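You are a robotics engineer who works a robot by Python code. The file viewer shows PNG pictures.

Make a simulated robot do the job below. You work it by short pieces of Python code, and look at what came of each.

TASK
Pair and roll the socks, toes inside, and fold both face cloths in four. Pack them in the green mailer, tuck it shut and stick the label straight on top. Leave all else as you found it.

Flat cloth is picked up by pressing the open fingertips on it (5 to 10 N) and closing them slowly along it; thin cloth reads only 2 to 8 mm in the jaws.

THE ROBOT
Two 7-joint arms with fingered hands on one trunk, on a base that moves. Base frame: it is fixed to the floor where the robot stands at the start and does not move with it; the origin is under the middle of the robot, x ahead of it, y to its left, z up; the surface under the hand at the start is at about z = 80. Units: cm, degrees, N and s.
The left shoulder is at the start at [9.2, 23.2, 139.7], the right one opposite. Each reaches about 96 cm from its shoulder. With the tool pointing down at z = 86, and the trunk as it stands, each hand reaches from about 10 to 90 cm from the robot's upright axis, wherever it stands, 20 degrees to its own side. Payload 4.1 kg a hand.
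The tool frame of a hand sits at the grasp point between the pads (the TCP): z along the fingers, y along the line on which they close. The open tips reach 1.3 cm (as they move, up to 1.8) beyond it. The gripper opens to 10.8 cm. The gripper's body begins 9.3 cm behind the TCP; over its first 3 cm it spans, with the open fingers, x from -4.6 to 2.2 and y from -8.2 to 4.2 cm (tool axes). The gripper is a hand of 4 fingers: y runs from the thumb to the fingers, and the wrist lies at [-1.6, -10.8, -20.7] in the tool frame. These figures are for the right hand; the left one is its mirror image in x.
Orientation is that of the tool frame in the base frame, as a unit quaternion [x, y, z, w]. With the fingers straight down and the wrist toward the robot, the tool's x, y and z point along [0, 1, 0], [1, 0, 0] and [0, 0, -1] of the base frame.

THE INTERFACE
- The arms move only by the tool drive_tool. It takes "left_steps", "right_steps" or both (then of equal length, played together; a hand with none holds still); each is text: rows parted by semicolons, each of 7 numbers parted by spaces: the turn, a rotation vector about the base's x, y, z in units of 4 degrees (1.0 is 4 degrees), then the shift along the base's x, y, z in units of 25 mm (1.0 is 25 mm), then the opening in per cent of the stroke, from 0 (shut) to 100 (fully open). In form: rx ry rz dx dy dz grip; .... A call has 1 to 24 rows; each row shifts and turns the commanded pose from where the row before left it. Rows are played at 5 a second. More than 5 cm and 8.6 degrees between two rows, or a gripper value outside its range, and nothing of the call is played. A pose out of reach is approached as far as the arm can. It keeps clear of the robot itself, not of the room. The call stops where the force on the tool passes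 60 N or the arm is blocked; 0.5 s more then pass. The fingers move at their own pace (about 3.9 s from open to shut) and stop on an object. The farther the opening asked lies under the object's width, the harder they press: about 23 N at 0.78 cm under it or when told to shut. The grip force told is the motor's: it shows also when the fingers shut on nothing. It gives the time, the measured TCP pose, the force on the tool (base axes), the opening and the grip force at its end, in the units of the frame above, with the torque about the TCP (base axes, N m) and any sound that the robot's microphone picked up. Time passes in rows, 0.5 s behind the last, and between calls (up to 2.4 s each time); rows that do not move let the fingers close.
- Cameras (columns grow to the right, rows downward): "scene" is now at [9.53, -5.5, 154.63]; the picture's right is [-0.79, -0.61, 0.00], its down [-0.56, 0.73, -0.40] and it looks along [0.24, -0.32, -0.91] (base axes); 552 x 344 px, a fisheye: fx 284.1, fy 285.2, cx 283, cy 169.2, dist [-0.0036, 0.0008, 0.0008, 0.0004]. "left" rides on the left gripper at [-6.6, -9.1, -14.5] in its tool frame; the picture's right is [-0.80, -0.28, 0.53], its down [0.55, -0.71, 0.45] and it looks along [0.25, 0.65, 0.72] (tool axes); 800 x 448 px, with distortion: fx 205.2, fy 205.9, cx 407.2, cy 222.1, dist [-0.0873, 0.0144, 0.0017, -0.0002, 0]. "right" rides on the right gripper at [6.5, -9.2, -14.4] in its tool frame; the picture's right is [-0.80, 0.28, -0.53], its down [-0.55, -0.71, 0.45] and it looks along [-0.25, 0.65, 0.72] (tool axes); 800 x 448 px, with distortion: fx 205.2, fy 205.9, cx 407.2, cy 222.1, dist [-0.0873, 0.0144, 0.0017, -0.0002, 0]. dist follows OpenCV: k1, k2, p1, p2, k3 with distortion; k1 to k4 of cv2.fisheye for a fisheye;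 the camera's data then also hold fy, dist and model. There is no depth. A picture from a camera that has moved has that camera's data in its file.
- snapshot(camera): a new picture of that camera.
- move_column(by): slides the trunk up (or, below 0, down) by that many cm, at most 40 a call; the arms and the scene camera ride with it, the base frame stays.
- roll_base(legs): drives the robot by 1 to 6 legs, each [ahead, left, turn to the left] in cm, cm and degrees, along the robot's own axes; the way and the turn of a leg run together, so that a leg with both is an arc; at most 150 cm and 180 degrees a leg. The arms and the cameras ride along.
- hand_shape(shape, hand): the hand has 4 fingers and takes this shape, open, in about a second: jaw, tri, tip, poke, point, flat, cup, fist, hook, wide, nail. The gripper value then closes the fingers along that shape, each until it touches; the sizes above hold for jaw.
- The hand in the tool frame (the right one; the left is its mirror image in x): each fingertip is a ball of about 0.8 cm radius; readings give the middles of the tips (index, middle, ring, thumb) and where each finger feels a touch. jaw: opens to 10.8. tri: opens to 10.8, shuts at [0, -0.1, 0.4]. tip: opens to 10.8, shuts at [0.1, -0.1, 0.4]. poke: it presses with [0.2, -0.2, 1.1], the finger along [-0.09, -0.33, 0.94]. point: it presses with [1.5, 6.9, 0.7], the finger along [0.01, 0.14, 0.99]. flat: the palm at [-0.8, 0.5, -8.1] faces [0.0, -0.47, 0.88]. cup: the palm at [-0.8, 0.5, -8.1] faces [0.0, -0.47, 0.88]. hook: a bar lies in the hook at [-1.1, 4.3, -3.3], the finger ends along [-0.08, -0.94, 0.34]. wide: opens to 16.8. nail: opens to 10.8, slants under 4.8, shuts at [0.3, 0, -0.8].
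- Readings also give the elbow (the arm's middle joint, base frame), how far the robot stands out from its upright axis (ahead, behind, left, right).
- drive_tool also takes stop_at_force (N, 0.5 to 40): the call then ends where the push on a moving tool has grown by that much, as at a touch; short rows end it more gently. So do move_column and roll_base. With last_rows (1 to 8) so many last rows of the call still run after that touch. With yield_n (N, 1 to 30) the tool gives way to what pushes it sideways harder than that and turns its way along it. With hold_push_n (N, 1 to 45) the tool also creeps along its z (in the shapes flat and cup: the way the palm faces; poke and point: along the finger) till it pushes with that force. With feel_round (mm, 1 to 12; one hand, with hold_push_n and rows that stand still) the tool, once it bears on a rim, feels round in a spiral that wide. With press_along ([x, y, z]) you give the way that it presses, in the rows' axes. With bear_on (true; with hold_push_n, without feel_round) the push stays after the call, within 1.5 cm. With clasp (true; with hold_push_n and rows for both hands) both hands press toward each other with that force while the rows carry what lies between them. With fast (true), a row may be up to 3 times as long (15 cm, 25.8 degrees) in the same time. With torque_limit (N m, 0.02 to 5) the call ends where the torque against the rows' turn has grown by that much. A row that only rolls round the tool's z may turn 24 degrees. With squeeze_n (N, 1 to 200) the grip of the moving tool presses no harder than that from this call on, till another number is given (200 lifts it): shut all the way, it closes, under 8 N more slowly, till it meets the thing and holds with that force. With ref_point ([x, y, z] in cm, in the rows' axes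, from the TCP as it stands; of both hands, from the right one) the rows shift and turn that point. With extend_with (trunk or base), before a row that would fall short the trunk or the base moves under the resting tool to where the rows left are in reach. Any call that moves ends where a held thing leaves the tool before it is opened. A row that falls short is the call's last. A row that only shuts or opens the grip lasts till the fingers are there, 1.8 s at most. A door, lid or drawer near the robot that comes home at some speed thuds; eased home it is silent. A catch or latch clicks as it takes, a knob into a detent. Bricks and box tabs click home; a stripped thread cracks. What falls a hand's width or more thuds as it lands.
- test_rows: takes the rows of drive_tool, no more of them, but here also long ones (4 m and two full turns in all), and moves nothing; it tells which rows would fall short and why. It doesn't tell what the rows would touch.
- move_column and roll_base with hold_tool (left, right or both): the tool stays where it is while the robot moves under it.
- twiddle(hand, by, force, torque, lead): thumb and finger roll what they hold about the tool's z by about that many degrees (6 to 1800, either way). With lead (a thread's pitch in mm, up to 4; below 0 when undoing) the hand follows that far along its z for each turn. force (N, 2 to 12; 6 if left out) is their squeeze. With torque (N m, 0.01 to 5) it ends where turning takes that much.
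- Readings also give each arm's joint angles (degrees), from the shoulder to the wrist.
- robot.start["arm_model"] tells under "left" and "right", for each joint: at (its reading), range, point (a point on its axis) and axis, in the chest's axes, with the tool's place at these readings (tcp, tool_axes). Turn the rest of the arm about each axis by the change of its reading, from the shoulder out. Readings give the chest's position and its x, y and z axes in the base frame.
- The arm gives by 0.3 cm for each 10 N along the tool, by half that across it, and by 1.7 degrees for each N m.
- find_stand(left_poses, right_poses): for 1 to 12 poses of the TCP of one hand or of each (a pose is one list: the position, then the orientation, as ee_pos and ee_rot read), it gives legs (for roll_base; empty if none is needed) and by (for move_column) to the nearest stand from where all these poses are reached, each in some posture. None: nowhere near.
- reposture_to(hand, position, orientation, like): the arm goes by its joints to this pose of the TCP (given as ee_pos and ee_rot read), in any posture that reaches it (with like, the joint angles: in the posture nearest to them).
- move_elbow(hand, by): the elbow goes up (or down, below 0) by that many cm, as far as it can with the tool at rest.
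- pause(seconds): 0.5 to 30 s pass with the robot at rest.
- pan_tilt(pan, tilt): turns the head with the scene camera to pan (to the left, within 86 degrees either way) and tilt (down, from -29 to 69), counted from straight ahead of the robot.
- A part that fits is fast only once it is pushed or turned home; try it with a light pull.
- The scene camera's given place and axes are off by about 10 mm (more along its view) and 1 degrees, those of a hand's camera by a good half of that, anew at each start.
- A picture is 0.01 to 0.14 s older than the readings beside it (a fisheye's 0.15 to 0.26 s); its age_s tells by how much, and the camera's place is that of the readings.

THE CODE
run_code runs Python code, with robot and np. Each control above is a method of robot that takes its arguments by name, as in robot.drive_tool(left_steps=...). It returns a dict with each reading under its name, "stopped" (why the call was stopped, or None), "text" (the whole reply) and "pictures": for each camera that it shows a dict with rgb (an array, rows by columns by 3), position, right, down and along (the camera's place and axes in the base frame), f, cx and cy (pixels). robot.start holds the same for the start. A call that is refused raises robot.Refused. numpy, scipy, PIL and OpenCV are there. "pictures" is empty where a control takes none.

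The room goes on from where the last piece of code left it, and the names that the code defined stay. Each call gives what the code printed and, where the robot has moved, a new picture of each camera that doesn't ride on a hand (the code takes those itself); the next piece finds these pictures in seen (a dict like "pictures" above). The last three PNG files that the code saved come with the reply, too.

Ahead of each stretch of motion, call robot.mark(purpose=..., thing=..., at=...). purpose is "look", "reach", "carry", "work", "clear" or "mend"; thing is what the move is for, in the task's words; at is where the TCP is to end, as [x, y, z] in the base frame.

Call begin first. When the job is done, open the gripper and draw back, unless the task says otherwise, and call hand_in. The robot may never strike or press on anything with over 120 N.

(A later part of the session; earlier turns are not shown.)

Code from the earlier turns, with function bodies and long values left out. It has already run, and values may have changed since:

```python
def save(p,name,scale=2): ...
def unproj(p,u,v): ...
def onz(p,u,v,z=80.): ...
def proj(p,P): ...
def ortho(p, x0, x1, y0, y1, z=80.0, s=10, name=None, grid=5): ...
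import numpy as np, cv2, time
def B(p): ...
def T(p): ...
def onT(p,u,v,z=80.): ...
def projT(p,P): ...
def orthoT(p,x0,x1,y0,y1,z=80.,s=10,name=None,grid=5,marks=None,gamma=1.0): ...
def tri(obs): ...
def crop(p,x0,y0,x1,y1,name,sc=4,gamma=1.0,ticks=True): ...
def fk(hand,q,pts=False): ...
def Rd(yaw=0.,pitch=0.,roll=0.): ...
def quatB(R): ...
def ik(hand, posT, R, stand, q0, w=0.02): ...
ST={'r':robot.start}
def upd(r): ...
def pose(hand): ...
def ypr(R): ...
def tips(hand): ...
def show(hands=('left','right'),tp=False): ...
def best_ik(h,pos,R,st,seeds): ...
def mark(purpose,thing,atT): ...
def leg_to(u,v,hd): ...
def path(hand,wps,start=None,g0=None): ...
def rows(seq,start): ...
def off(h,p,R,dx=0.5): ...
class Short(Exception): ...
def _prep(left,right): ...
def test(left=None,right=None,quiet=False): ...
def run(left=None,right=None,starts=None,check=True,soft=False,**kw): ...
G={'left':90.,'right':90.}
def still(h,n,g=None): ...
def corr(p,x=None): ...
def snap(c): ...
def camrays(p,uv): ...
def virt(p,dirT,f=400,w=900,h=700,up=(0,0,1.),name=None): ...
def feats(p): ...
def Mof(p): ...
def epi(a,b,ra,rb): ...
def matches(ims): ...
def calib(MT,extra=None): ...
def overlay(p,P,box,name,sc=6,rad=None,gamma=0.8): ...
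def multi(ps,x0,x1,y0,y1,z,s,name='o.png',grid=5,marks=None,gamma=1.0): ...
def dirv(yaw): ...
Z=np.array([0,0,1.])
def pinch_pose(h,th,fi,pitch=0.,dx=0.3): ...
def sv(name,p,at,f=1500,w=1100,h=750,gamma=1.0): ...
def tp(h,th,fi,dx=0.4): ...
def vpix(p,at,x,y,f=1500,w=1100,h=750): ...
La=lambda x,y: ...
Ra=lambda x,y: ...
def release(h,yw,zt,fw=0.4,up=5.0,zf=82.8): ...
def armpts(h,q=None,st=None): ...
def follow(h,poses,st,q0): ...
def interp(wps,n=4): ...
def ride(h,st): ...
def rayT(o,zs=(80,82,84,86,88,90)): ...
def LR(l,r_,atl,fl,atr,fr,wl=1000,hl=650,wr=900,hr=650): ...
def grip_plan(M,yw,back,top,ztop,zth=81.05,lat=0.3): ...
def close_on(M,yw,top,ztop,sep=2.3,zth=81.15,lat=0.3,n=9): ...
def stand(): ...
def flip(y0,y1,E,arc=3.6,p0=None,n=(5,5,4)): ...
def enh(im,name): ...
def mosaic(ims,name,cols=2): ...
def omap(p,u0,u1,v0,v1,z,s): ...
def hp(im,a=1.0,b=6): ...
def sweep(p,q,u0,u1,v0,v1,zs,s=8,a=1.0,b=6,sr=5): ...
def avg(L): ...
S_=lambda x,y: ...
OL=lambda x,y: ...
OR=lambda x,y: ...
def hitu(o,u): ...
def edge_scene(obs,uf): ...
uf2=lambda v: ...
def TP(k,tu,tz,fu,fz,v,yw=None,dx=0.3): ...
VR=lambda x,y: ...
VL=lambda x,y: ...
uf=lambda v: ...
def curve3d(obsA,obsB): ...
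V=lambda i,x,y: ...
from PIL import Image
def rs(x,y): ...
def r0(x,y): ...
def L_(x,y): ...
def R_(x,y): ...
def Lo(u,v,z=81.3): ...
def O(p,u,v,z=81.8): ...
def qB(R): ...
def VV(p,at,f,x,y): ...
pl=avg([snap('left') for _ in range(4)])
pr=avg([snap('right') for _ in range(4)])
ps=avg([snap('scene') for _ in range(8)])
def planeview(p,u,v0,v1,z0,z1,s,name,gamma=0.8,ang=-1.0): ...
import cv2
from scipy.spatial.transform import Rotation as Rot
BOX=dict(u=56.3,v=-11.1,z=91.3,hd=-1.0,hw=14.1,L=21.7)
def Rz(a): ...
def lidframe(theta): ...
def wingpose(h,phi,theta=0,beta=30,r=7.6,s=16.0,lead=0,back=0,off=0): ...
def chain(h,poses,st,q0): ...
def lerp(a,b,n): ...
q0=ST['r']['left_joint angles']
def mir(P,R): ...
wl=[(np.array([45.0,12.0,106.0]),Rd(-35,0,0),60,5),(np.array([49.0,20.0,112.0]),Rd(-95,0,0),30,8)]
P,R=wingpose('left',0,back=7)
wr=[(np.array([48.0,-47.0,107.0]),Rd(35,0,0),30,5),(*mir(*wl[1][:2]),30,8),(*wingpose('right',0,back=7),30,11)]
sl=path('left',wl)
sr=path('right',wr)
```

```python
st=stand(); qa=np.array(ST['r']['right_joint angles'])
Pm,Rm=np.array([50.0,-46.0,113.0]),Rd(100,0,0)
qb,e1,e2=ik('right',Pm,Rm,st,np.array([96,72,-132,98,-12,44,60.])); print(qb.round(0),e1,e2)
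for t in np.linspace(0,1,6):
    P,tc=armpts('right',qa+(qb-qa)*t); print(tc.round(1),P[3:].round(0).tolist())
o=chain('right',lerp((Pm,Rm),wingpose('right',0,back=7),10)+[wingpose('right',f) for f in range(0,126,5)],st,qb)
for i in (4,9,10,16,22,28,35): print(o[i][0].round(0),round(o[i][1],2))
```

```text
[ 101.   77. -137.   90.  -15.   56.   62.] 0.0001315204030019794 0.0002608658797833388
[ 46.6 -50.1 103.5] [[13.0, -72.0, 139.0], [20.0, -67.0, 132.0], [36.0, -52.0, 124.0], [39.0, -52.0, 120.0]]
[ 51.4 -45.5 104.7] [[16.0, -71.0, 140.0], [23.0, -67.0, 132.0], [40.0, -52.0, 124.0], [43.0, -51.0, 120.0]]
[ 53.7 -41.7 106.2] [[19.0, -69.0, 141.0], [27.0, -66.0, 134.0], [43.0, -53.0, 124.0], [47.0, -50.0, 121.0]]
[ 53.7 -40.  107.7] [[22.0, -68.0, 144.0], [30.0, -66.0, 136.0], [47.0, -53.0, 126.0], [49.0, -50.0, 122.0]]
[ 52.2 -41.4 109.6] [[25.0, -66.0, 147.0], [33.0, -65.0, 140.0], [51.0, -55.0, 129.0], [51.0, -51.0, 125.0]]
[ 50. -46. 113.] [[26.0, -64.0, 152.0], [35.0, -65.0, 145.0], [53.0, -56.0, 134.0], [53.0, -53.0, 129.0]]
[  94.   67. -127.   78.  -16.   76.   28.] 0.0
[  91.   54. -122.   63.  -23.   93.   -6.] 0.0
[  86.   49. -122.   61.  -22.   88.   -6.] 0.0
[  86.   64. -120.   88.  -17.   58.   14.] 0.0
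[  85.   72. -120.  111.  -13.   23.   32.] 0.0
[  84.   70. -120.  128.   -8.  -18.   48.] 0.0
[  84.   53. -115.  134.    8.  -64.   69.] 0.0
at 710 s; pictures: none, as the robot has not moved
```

```python
def handbox(h):
    sx=1 if h=='right' else -1
    pts=[(x*sx,y,z) for x in (-5.1,2.5) for y,z in ((-7,-4),(-8.2,-10),(6,-4),(4.5,-10),(-3,1.2),(3,1.2))]+[(6.5*sx,-9.2,-14.4)]
    return np.array(pts)
def fkT(h,q,st):
    p,R,P,AX=fk(h,q,pts=True); Rc=Rz(st[2]); return Rc@p+np.array([st[0],st[1],st[3]]),Rc@R
for tgt in ([47,-51,113],[45,-50,113]):
    Pm=np.array(tgt,float)
    qb,e1,e2=ik('right',Pm,Rm,st,np.array([96,72,-132,98,-12,44,60.])); print(qb.round(0))
    for t in np.linspace(0,1,6):
        p,R=fkT('right',qa+(qb-qa)*t,st); W=handbox('right')@R.T+p
        dd=np.hypot(W[:,0]-55.9,np.maximum(0,-35.1-W[:,1])).min(); print(p.round(1),ypr(R).round(0),round(dd,1))
```

```text
[ 101.   83. -138.   90.  -19.   60.   59.]
[ 46.6 -50.1 103.5] [-0.  0.  0.] 12.9
[ 51.2 -46.5 104.9] [19.  7.  1.] 7.4
[ 53.1 -43.9 106.6] [40. 12. -2.] 3.6
[ 52.6 -43.4 108.1] [61. 11. -5.] 4.2
[ 50.3 -45.7 109.9] [82.  6. -5.] 5.8
[ 47. -51. 113.] [100.  -0.  -0.] 10.3
[ 102.   86. -139.   95.  -21.   58.   61.]
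[ 46.6 -50.1 103.5] [-0.  0.  0.] 12.9
[ 50.9 -46.3 105.4] [20.  8.  1.] 7.1
[ 52.5 -43.4 107.3] [40. 12. -2.] 3.3
[ 51.5 -42.7 108.8] [62. 11. -5.] 4.8
[ 48.8 -44.8 110.4] [82.  6. -5.] 5.2
[ 45. -50. 113.] [100.   0.  -0.] 10.7
at 710 s; pictures: none, as the robot has not moved
```

```python
Pm=np.array([47,-52.,113])
qb,e1,e2=ik('right',Pm,Rm,st,np.array([96,72,-132,98,-12,44,60.]))
mark('reach','mailer wings',wingpose('right',0)[0])
upd(robot.reposture_to(hand='right',position=[float(x) for x in B(Pm)],orientation=[float(x) for x in quatB(Rm)],like=[float(x) for x in qb]))
show(('right',))
wl=[(np.array([45.0,12.0,106.0]),Rd(-35,0,0),60,5),(np.array([49.0,20.0,112.0]),Rd(-95,0,0),30,8),(*wingpose('left',0,back=7),30,11)]
wr=[(None,None,30,8),(*wingpose('right',0,back=7),30,16)]
sl=path('left',wl); sr=path('right',wr)
print(test(left=sl,right=sr))
run(left=sl,right=sr); show()
pl=avg([snap('left') for _ in range(3)]); pr=avg([snap('right') for _ in range(3)])
sv('l1.png',pl,wingpose('left',0)[0],f=600)
sv('r1.png',pr,wingpose('right',0)[0],f=600)
```

```text
t 712.5 stopped None stand [ -3.6  -10.76  -0.2  137.74]
  right [ 47.03 -52.07 112.98] ypr [99.9  0.1 -0.2] F [-0.6 -0.8 -0.8] w 4.3 gf 0.0 q [  99.   86. -135.   90.  -21.   61.   60.]
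TEST(24 of 24 rows): every row is in reach
True
t 718.7 stopped None stand [ -3.43 -10.6   -0.2  137.81]
  left [ 56.77  14.12 113.31] ypr [179.2   0.3  29.7] F [-0.2  1.4 -0.3] w 3.46 gf 0.1 q [  87.   54. -113.   61.  -29.   96.   -3.]
  right [ 55.88 -36.28 113.29] ypr [178.9  -0.  -30. ] F [ 0.9 -0.8 -1.8] w 3.33 gf 0.0 q [  86.   57. -111.   64.  -30.   95.   -1.]
   * left joints allow a turn about the tool's z of: [170.0, -340.0]
   * right joints allow a turn about the tool's z of: [340.0, -170.0]
at 719 s; pictures: scene, l1.png, r1.png
```

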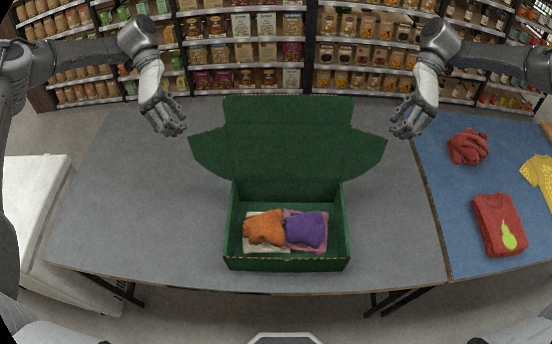

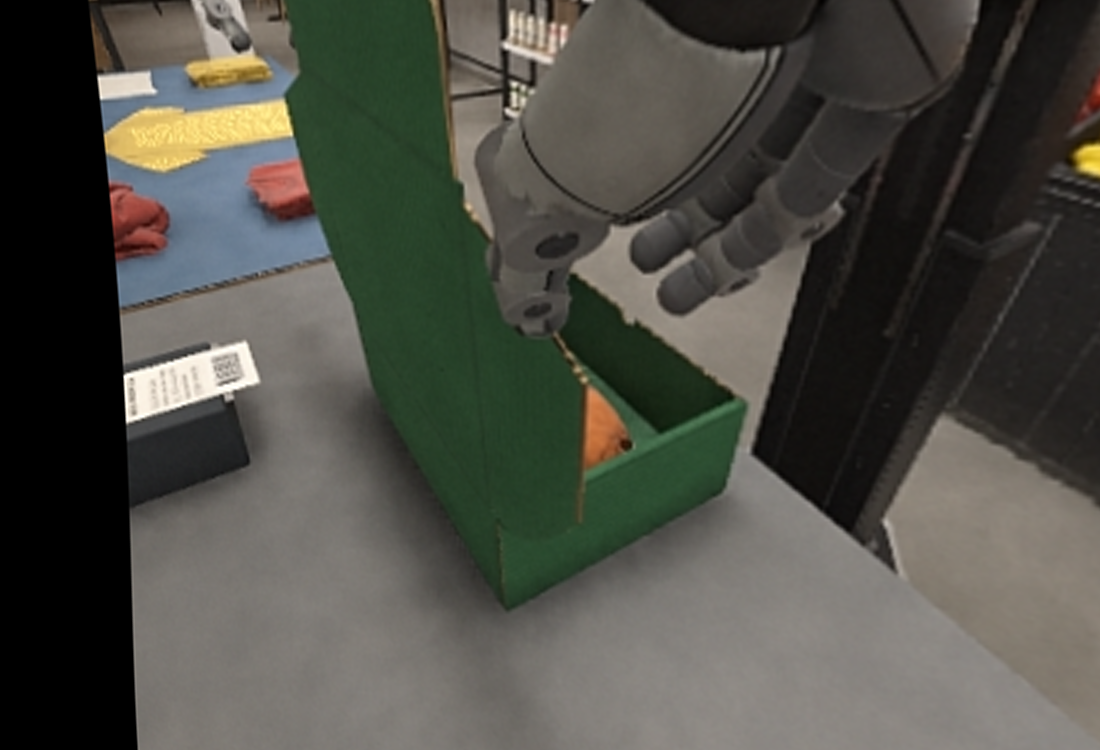

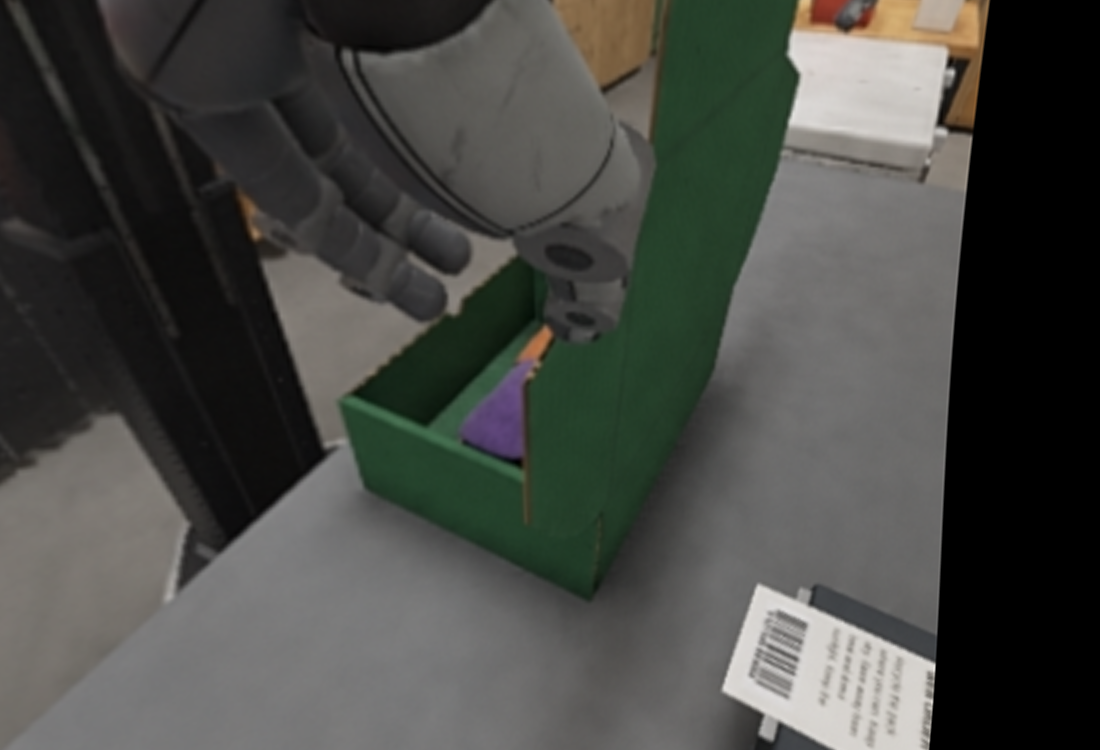

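```python
pl=avg([snap('left') for _ in range(5)]); pr=avg([snap('right') for _ in range(5)]); ps=avg([snap('scene') for _ in range(6)])
PLW,PRW,PSW=pl,pr,ps
aL=wingpose('left',0)[0]; aR=wingpose('right',0)[0]
def onU(ob,u):
    p,x,y=ob; a=onT(p,x,y,80.0); c=T(p['position']); a=np.array([a[0],a[1],80.0]); return c+(a-c)*(u-c[0])/(a[0]-c[0])
def onV(ob,v):
    p,x,y=ob; a=onT(p,x,y,80.0); c=T(p['position']); a=np.array([a[0],a[1],80.0]); return c+(a-c)*(v-c[1])/(a[1]-c[1])
def onZ(ob,z):
    p,x,y=ob; a=onT(p,x,y,z); return np.array([a[0],a[1],z])
print('L top tip',onZ(vpix(pl,aL,585,383,f=600),108.9),'low tip',onZ(vpix(pl,aL,578,521,f=600),100.6),'box corner',onZ(vpix(pl,aL,508,608,f=600),80.05),onZ(vpix(pl,aL,746,404,f=600),91.1))
print('R top tip',onZ(vpix(pr,aR,527,377,f=600),108.9),'low tip',onZ(vpix(pr,aR,527,523,f=600),100.6),'box corner',onZ(vpix(pr,aR,592,599,f=600),80.05),onZ(vpix(pr,aR,340,400,f=600),91.1))
aB=np.array([73,-27,87.])
sv('l1.png',pl,aB,f=2600)
sv('r1.png',pr,aB,f=1500)
planeview(ps,56.2,-38,17,87,127,20,'s1.png')
```

```text
L top tip [ 56.94  13.36 108.9 ] low tip [ 56.78  13.12 100.6 ] box corner [56.41  4.19 80.05] [34.6   4.98 91.1 ]
R top tip [ 56.12 -34.94 108.9 ] low tip [ 56.08 -35.28 100.6 ] box corner [ 56.16 -26.38  80.05] [ 33.96 -26.28  91.1 ]
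at 719 s; pictures: l1.png, r1.png, s1.png
```

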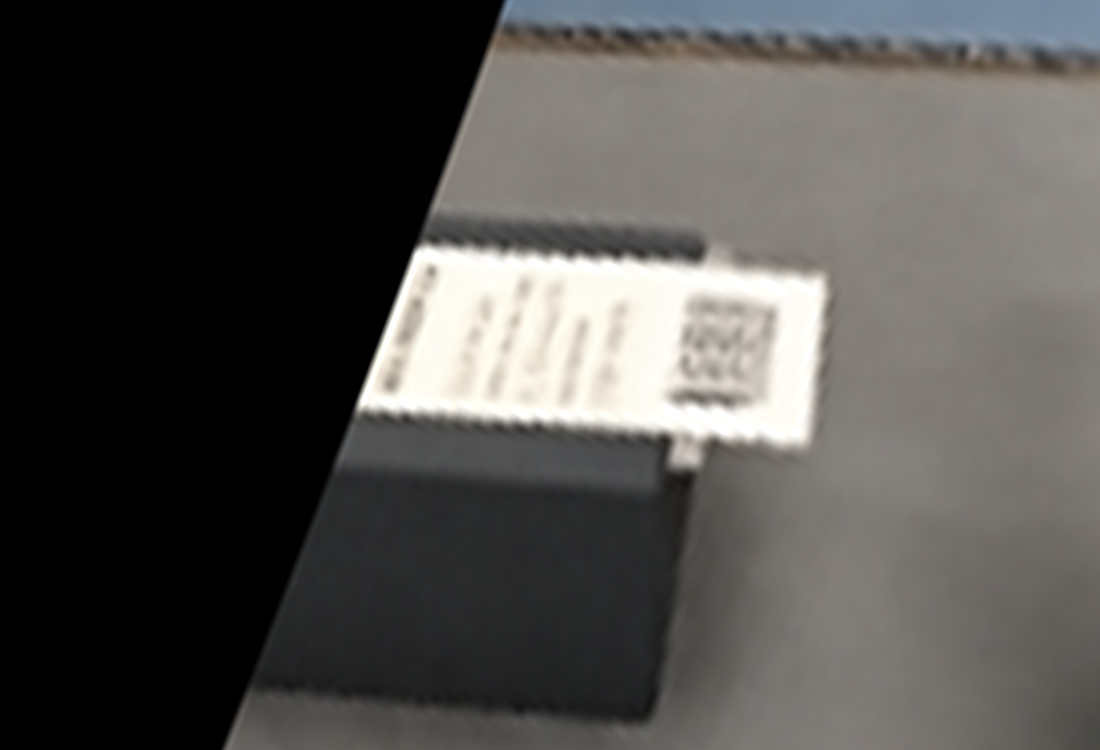

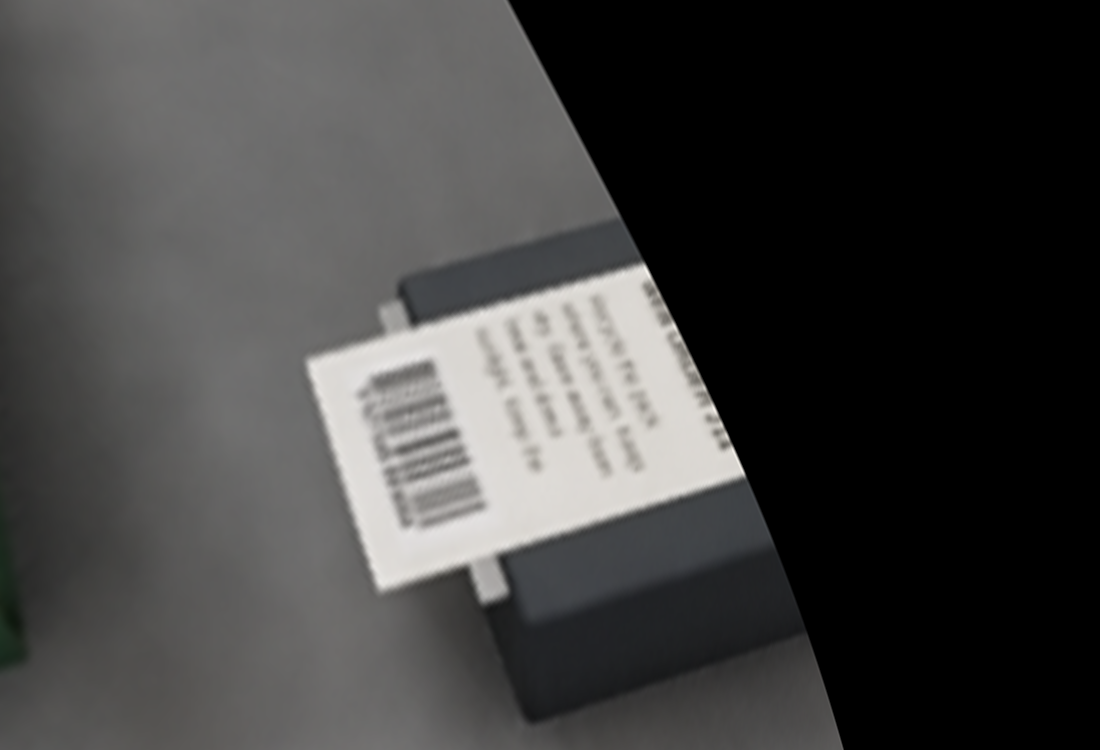

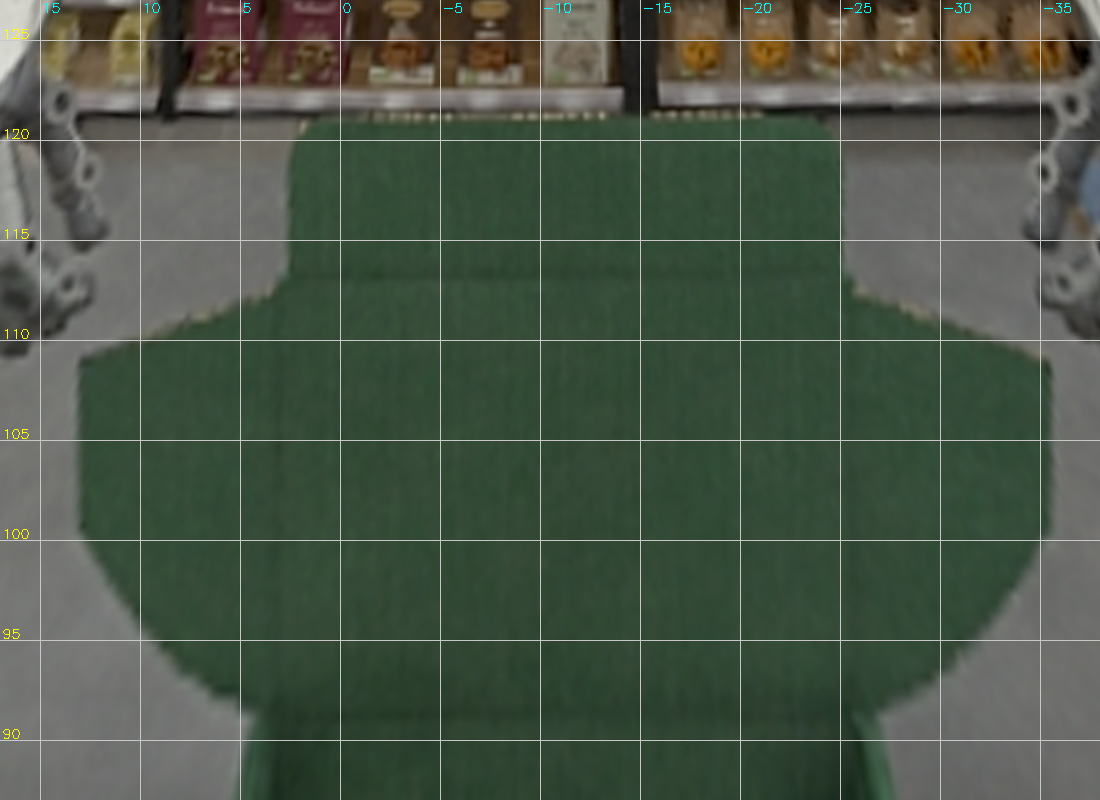

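```python
LAB=[tri([vpix(PLW,aB,808,447,f=2600),vpix(PRW,aB,305,356,f=1500)]),tri([vpix(PLW,aB,828,272,f=2600),vpix(PRW,aB,380,592,f=1500)]),
 tri([vpix(PLW,aB,700,470,f=2600),vpix(PRW,aB,378,306,f=1500)]),tri([vpix(PLW,aB,660,492,f=2600),vpix(PRW,aB,400,280,f=1500)])]
print(LAB)
BOX.update(u=56.42,v=-10.97)
S={h:path(h,[(*wingpose(h,0),28,6),(None,None,2,6)]) for h in ('left','right')}
mark('reach','mailer wings',wingpose('left',0)[0])
run(left=S['left'],right=S['right'],squeeze_n=6); show()
F0={h:np.array(ST['r'][h+'_wrist_force']) for h in ('left','right')}
S={h:path(h,[(*wingpose(h,f),2,1) for f in (3,8,14,20,26,32,38,43,45)]) for h in ('left','right')}
print(test(left=S['left'],right=S['right']))
mark('work','mailer wings',wingpose('left',120)[0])
run(left=S['left'],right=S['right'],soft=True); show()
pl=avg([snap('left') for _ in range(2)]); pr=avg([snap('right') for _ in range(2)]); ps=avg([snap('scene') for _ in range(3)])
sv('l1.png',pl,pose('left')[0]-Z*4,f=500)
sv('r1.png',pr,pose('right')[0]-Z*4,f=500)
sv('s1.png',ps,np.array([50,-11,100]),f=1200,gamma=0.8)
```

```text
[(array([ 66.57, -24.07,  87.34]), [0.05, 0.05]), (array([ 66.3 , -31.95,  87.48]), [0.08, 0.08]), (array([ 69.07, -23.05,  87.21]), [0.05, 0.05]), (array([ 69.97, -22.27,  87.07]), [0.07, 0.07])]
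t 725.1 stopped None stand [ -3.41 -10.6   -0.2  137.96]
  left [ 56.83  10.66 107.25] ypr [178.8  -0.4  30.4] F [-0.4  2.2  0. ] w 0.51 gf 6.1 q [  82.   49. -112.   59.  -30.   91.   -4.]
  right [ 56.02 -32.63 107.31] ypr [178.9  -0.  -30. ] F [ 0.4 -1.  -1.5] w 0.45 gf 5.7 q [  82.   51. -112.   62.  -30.   89.   -2.]
   * left_mean force: [0.5, 2.18, -0.38]
   * left_touch: [[-0.79, 0.21, 0.31], [1.08, 0.11, 0.27], [2.67, 0.22, 0.04], [-0.14, -0.08, 0.19]]
   * right_mean force: [-0.41, -1.09, -1.48]
   * right_touch: [[0.79, 0.21, 0.35], [-0.98, 0.24, 0.32], [-2.68, 0.19, 0.04], [0.16, -0.08, 0.21]]
   * left joints allow a turn about the tool's z of: [330.0, -290.0]
   * right joints allow a turn about the tool's z of: [290.0, -330.0]
TEST(9 of 9 rows): every row is in reach
True
t 727.4 stopped None stand [ -3.54 -10.61  -0.2  137.68]
  left [ 51.39   8.67 107.34] ypr [-135.7    0.3   29.5] F [-2.7  3.1  2. ] w 0.35 gf 6.5 q [  80.   70. -110.   98.  -23.   45.   30.]
  right [ 50.77 -30.47 107.37] ypr [134.3  -0.  -29.9] F [-0.3 -3.5 -1.4] w 0.3 gf 5.0 q [  80.   71. -110.   99.  -23.   44.   30.]
   * left_touch: [[-0.74, -0.15, 0.41], [1.13, 0.15, 0.4], [2.87, 0.29, 0.12], [-0.25, -0.39, 0.27]]
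   * right_touch: [-, [-1.07, 0.2, 0.39], [-2.94, 0.33, 0.11], [0.33, -0.45, 0.28]]
   * left joints allow a turn about the tool's z of: [190.0, -200.0]
   * right joints allow a turn about the tool's z of: [200.0, -190.0]
at 728 s; pictures: scene, l1.png, r1.png, s1.png
```

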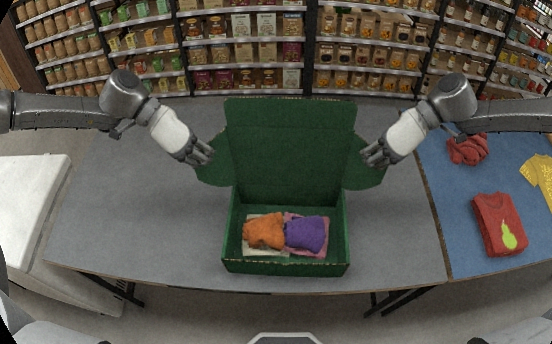

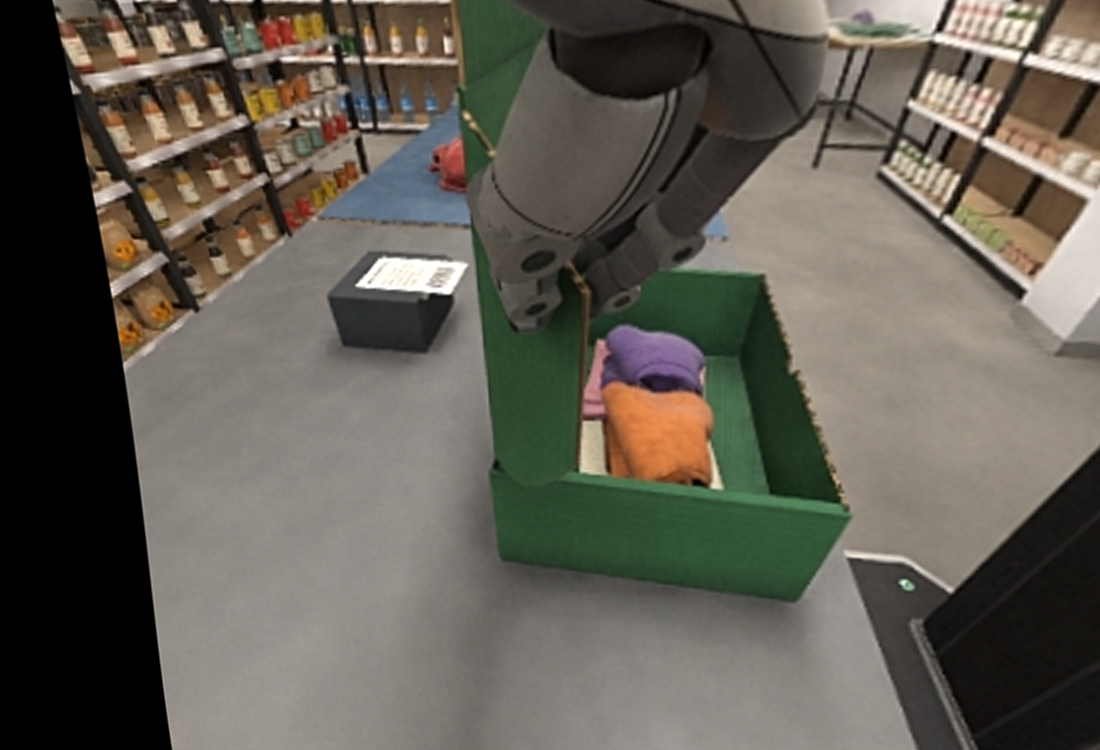

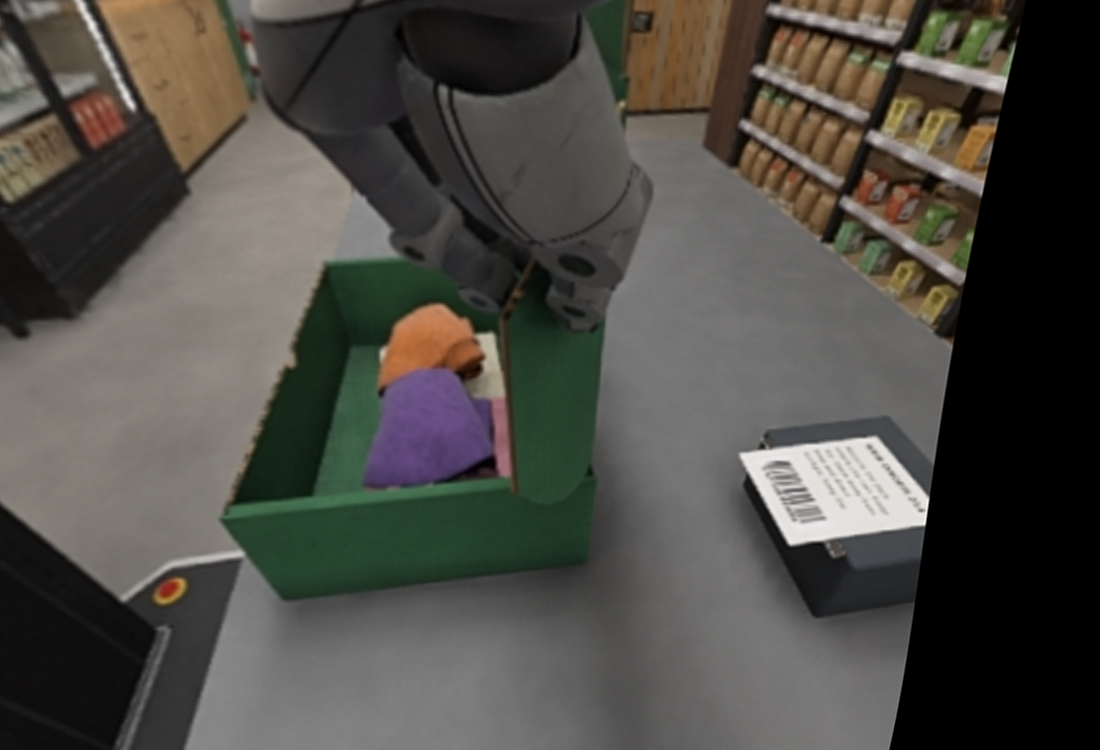

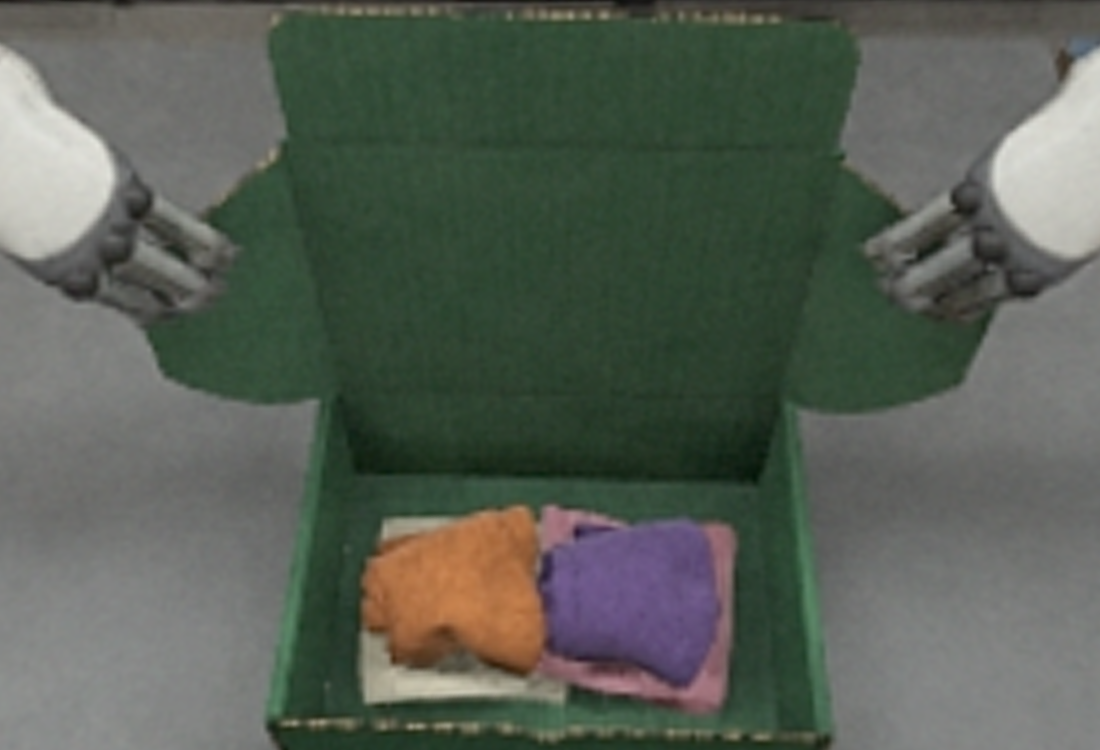

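```python
aL=pose('left')[0]-Z*4; aR=pose('right')[0]-Z*4
PLB,PRB=pl,pr
print('L',onZ(vpix(pl,aL,500,560,f=500),80.05),onZ(vpix(pl,aL,797,601,f=500),80.05),onZ(vpix(pl,aL,850,515,f=500),91.1),onZ(vpix(pl,aL,490,472,f=500),91.1),'wing tip',onZ(vpix(pl,aL,587,288,f=500),108.9),onZ(vpix(pl,aL,578,470,f=500),100.6))
print('R',onZ(vpix(pr,aR,586,563,f=500),80.05),onZ(vpix(pr,aR,287,600,f=500),80.05),onZ(vpix(pr,aR,221,520,f=500),91.1),onZ(vpix(pr,aR,596,480,f=500),91.1),'wing tip',onZ(vpix(pr,aR,505,320,f=500),108.9),onZ(vpix(pr,aR,513,490,f=500),100.6))
a=np.array([50,-11,100.])
def S_(x,y): return vpix(ps,a,x,y,f=1200)
print('crease',onZ(S_(285,140),113.0),onZ(S_(840,150),113.0),'flap top',onZ(S_(300,15),121.1),onZ(S_(830,22),121.1),'hinge',onZ(S_(335,394),91.3),onZ(S_(785,402),91.3))
print('flap L',onZ(vpix(pl,aL,460,88,f=500),112.9) if False else '')
for h in ('left','right'): print(h,ST['r'][h+'_torque'],ST['r'][h+'_fingertips'])
print([tri([vpix(PLB,aL,*l,f=500),vpix(PRB,aR,*r,f=500)]) for l,r in [((451,294),(738,453)),((468,263),(790,545)),((353,287),(877,436))]])
```

```text
L [55.9   4.   80.05] [33.25  4.93 80.05] [33.57  5.15 91.1 ] [55.81  4.2  91.1 ] wing tip [ 49.97  11.   108.9 ] [ 49.94  11.38 100.6 ]
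R [ 54.29 -26.95  80.05] [ 31.92 -25.7   80.05] [ 31.97 -25.96  91.1 ] [ 54.32 -27.24  91.1 ] wing tip [ 48.82 -34.09 108.9 ] [ 48.67 -33.8  100.6 ]
crease [ 55.7    2.43 113.  ] [ 54.43 -25.8  113.  ] flap top [ 55.16   0.25 121.1 ] [ 54.21 -23.72 121.1 ] hinge [54.99  2.97 91.3 ] [ 53.8  -26.38  91.3 ]
flap L 
left [0.08, -0.45, 0.13] [[-0.76, 0.63, 0.32], [0.98, 0.76, 0.44], [2.72, 0.86, 0.01], [-0.06, -0.95, 0.35]]
right [0.33, -0.25, -0.07] [[0.82, 0.75, 0.4], [-0.97, 0.92, 0.4], [-2.78, 1.04, 0.06], [0.1, -0.97, 0.25]]
[(array([ 66.42, -24.17,  87.36]), [0.03, 0.03]), (array([ 66.21, -31.87,  87.41]), [0.01, 0.01]), (array([ 78.19, -24.46,  87.29]), [0.13, 0.13])]
at 728 s; pictures: none, as the robot has not moved
```

```python
B0=dict(BOX); B1=dict(BOX); B1.update(u=55.1,v=-11.45,hd=-2.9)
WS={'left':dict(f0=37.7,r=7.0,lead=9.3),'right':dict(f0=31.3,r=5.9,lead=11.7)}
def setbox(t):
    for k in ('u','v','hd'): BOX[k]=B1[k]+(B0[k]-B1[k])*t
S={}
for h in ('left','right'):
    w=WS[h]; setbox(0); P,R=wingpose(h,w['f0'],r=w['r'],lead=w['lead']); off=pose(h)[0]-P
    print(h,off.round(2),np.degrees(Rot.from_matrix(R@pose(h)[1].T).magnitude()).round(1))
    W=[(None,None,0,1)]; N=14
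    for i in range(1,N+1):
        t=i/N; setbox(t); f=w['f0']+(92-w['f0'])*t
        P,R=wingpose(h,f,r=w['r'],lead=w['lead']+(5-w['lead'])*t); W.append((P+off*(1-t),R,0,1))
    S[h]=path(h,W)
setbox(1)
print(test(left=S['left'],right=S['right']))
run(left=S['left'],right=S['right'],soft=True,squeeze_n=10); show()
pl=avg([snap('left') for _ in range(2)]); pr=avg([snap('right') for _ in range(2)]); ps=avg([snap('scene') for _ in range(3)])
aL=pose('left')[0]-Z*6; aR=pose('right')[0]-Z*6
sv('l1.png',pl,aL,f=500,gamma=0.8)
sv('r1.png',pr,aR,f=500,gamma=0.8)
sv('s1.png',ps,np.array([50,-11,100]),f=1100,gamma=0.8)
```

```text
left [-0.43  0.29  0.04] 0.5
right [-0.3  -0.06  0.07] 0.2
TEST(15 of 15 rows): every row is in reach
True
t 731.4 stopped None stand [ -3.72 -10.62  -0.2  137.68]
  left [ 49.47   2.91 107.4 ] ypr [-84.2  -0.2  30. ] F [-1.7  2.   2.2] w 0.34 gf 9.6 q [  91.   66. -128.  127.  -16.  -23.   64.]
  right [ 50.05 -24.66 107.34] ypr [ 81.8   0.  -30.1] F [-3.5 -2.3  4.3] w 0.22 gf 9.7 q [  91.   65. -128.  127.  -15.  -24.   65.]
   * left_touch: [[-0.85, -0.03, 0.29], [1.04, 0.16, 0.36], [2.81, 0.35, 0.15], [-0.21, -0.17, 0.17]]
   * right_touch: [[0.75, 0.1, 0.28], [-1.04, 0.15, 0.24], [-2.76, 0.18, 0.01], [0.19, -0.23, 0.25]]
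   * left joints allow a turn about the tool's z of: [170.0, -110.0]
   * right joints allow a turn about the tool's z of: [160.0, -170.0]
at 732 s; pictures: scene, l1.png, r1.png, s1.png
```

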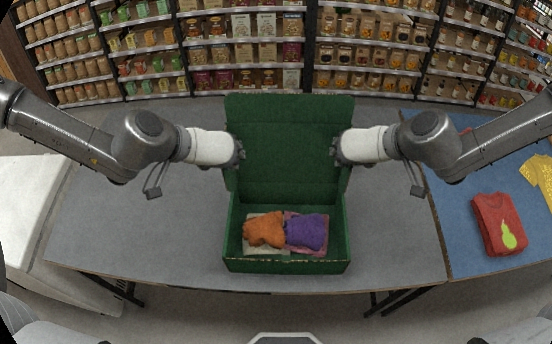

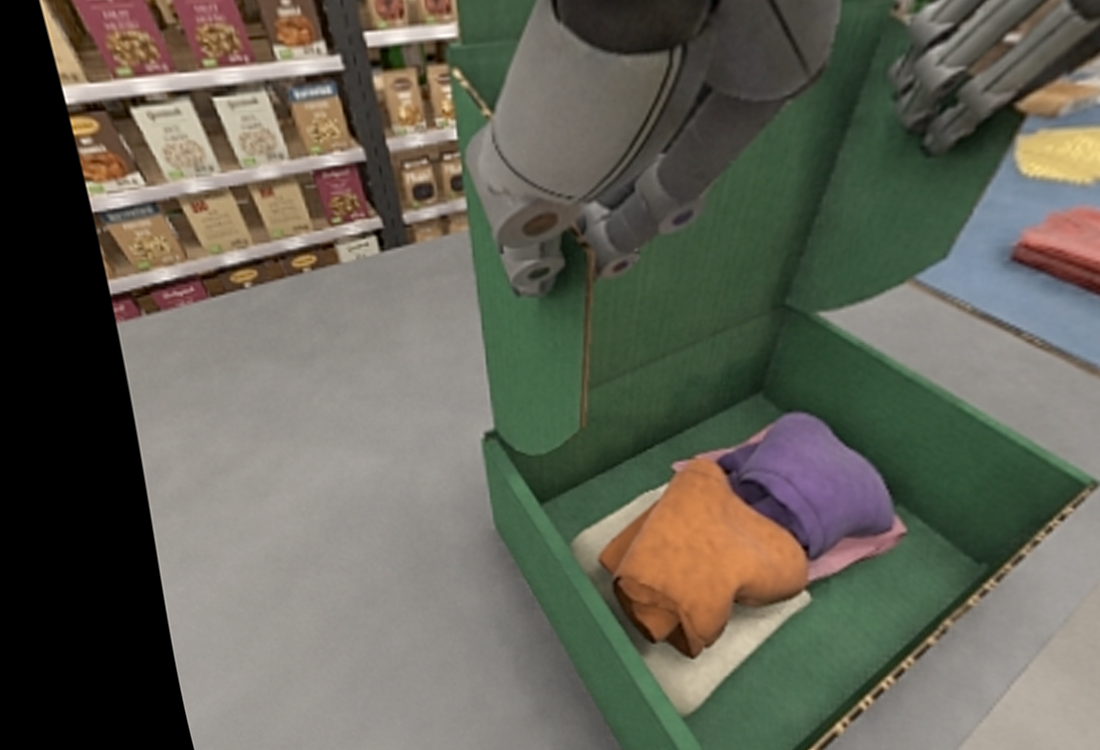

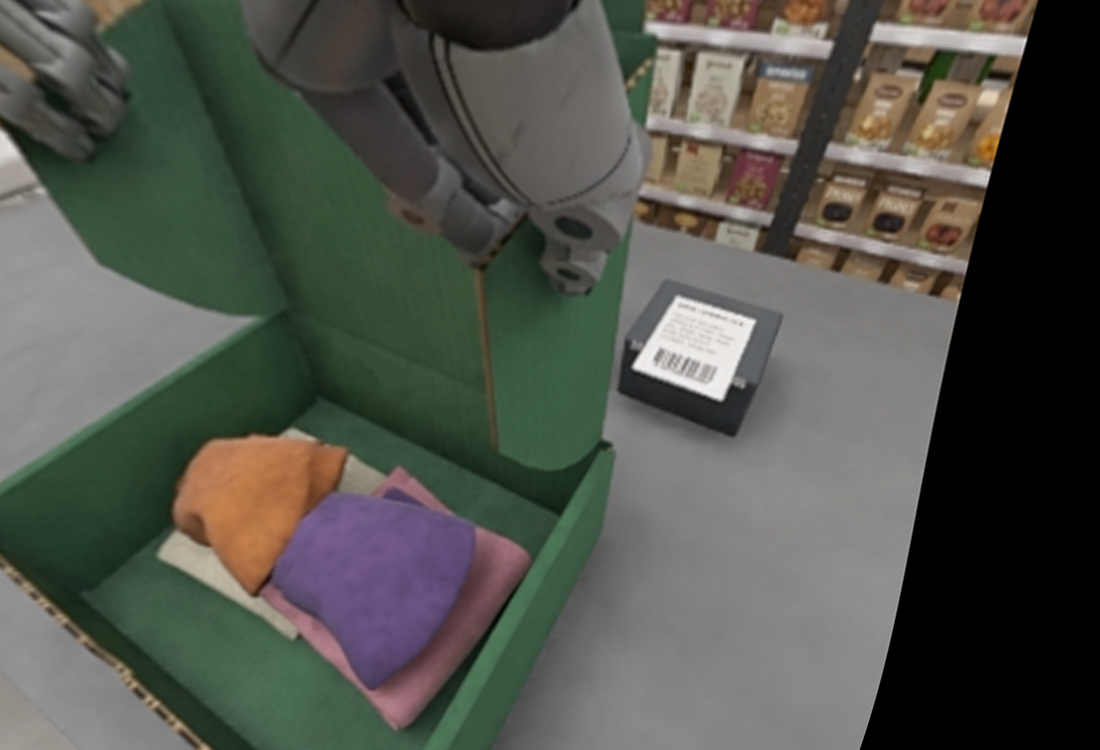

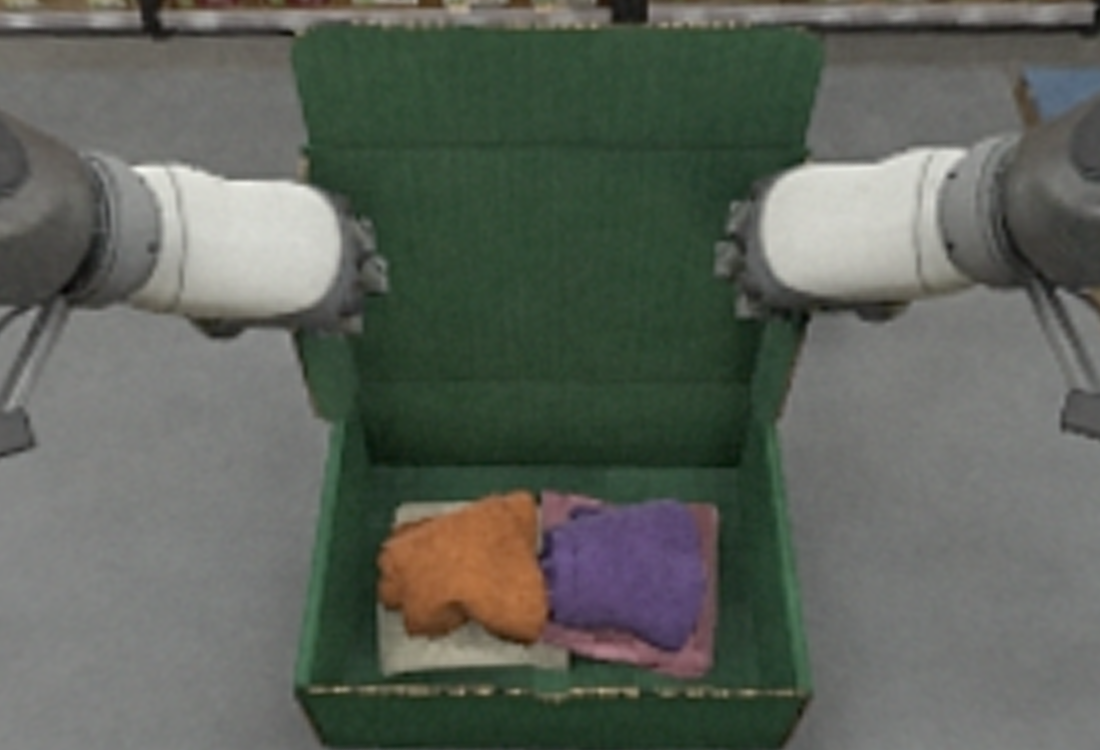

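```python
S={}
for h in ('left','right'):
    w=WS[h]
    S[h]=path(h,[(*wingpose(h,f,r=w['r'],lead=5),0,1) for f in (95,100,105,110,115,119,122,124)])
print(test(left=S['left'],right=S['right']))
run(left=S['left'],right=S['right'],soft=True); show()
ps0=avg([snap('scene') for _ in range(2)]); sv('s0.png',ps0,np.array([50,-11,100]),f=1100,gamma=0.8)
for h in ('left','right'):
    w=WS[h]
    S[h]=path(h,[(*wingpose(h,f,r=w['r']+dr,lead=l),g,1) for f,dr,l,g in ((122,0,4,8),(118,0.2,3,14),(113,0.4,2,20),(108,0.6,1,26),(104,0.7,0,30),(101,0.8,0,32))])
run(left=S['left'],right=S['right'],soft=True); show()
pl=avg([snap('left') for _ in range(2)]); pr=avg([snap('right') for _ in range(2)]); ps=avg([snap('scene') for _ in range(3)])
aL=pose('left')[0]-Z*6; aR=pose('right')[0]-Z*6
sv('l1.png',pl,aL,f=500,gamma=0.8)
sv('s1.png',ps,np.array([50,-11,100]),f=1100,gamma=0.8)
```

```text
TEST(8 of 8 rows): every row is in reach
True
t 734.2 stopped None stand [ -3.67 -10.61  -0.2  137.73]
  left [ 50.79  -0.69 107.35] ypr [-52.1   0.2  30.4] F [-2.7 -0.4  4.3] w 0.34 gf 9.7 q [  94.   49. -126.  133.    7.  -62.   80.]
  right [ 51.35 -21.72 107.33] ypr [ 50.4  -0.1 -29.9] F [-2.9 -2.4  3.9] w 0.16 gf 10.0 q [  94.   50. -126.  132.    8.  -62.   80.]
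   * left_touch: [[-0.68, -0.04, 0.39], [1.16, 0.24, 0.44], [2.86, 0.44, 0.09], [-0.19, -0.27, 0.19]]
   * right_touch: [[0.66, -0.03, 0.31], [-0.99, 0.06, 0.27], [-2.78, 0.19, 0.14], [0.1, -0.24, 0.33]]
   * left joints allow a turn about the tool's z of: [60.0, -60.0]
   * right joints allow a turn about the tool's z of: [60.0, -50.0]
t 737.2 stopped None stand [ -3.59 -10.58  -0.2  137.77]
  left [ 49.14   1.9  107.17] ypr [-80.   -0.1  29.9] F [-2.4 -1.5  0.2] w 3.78 gf 0.0 q [  91.   63. -128.  129.  -13.  -30.   65.]
  right [ 49.72 -23.63 107.1 ] ypr [ 77.7   0.1 -29.9] F [-1.7 -0.4 -1.5] w 3.7 gf 0.1 q [  92.   63. -129.  129.  -13.  -31.   68.]
   * left_touch: [-, -, -, [0.03, -2.32, 0.13]]
   * right_touch: [-, -, -, [-0.11, -2.14, 0.09]]
   * left joints allow a turn about the tool's z of: [160.0, -100.0]
   * right joints allow a turn about the tool's z of: [150.0, -170.0]
at 738 s; pictures: scene, s0.png, l1.png, s1.png
```

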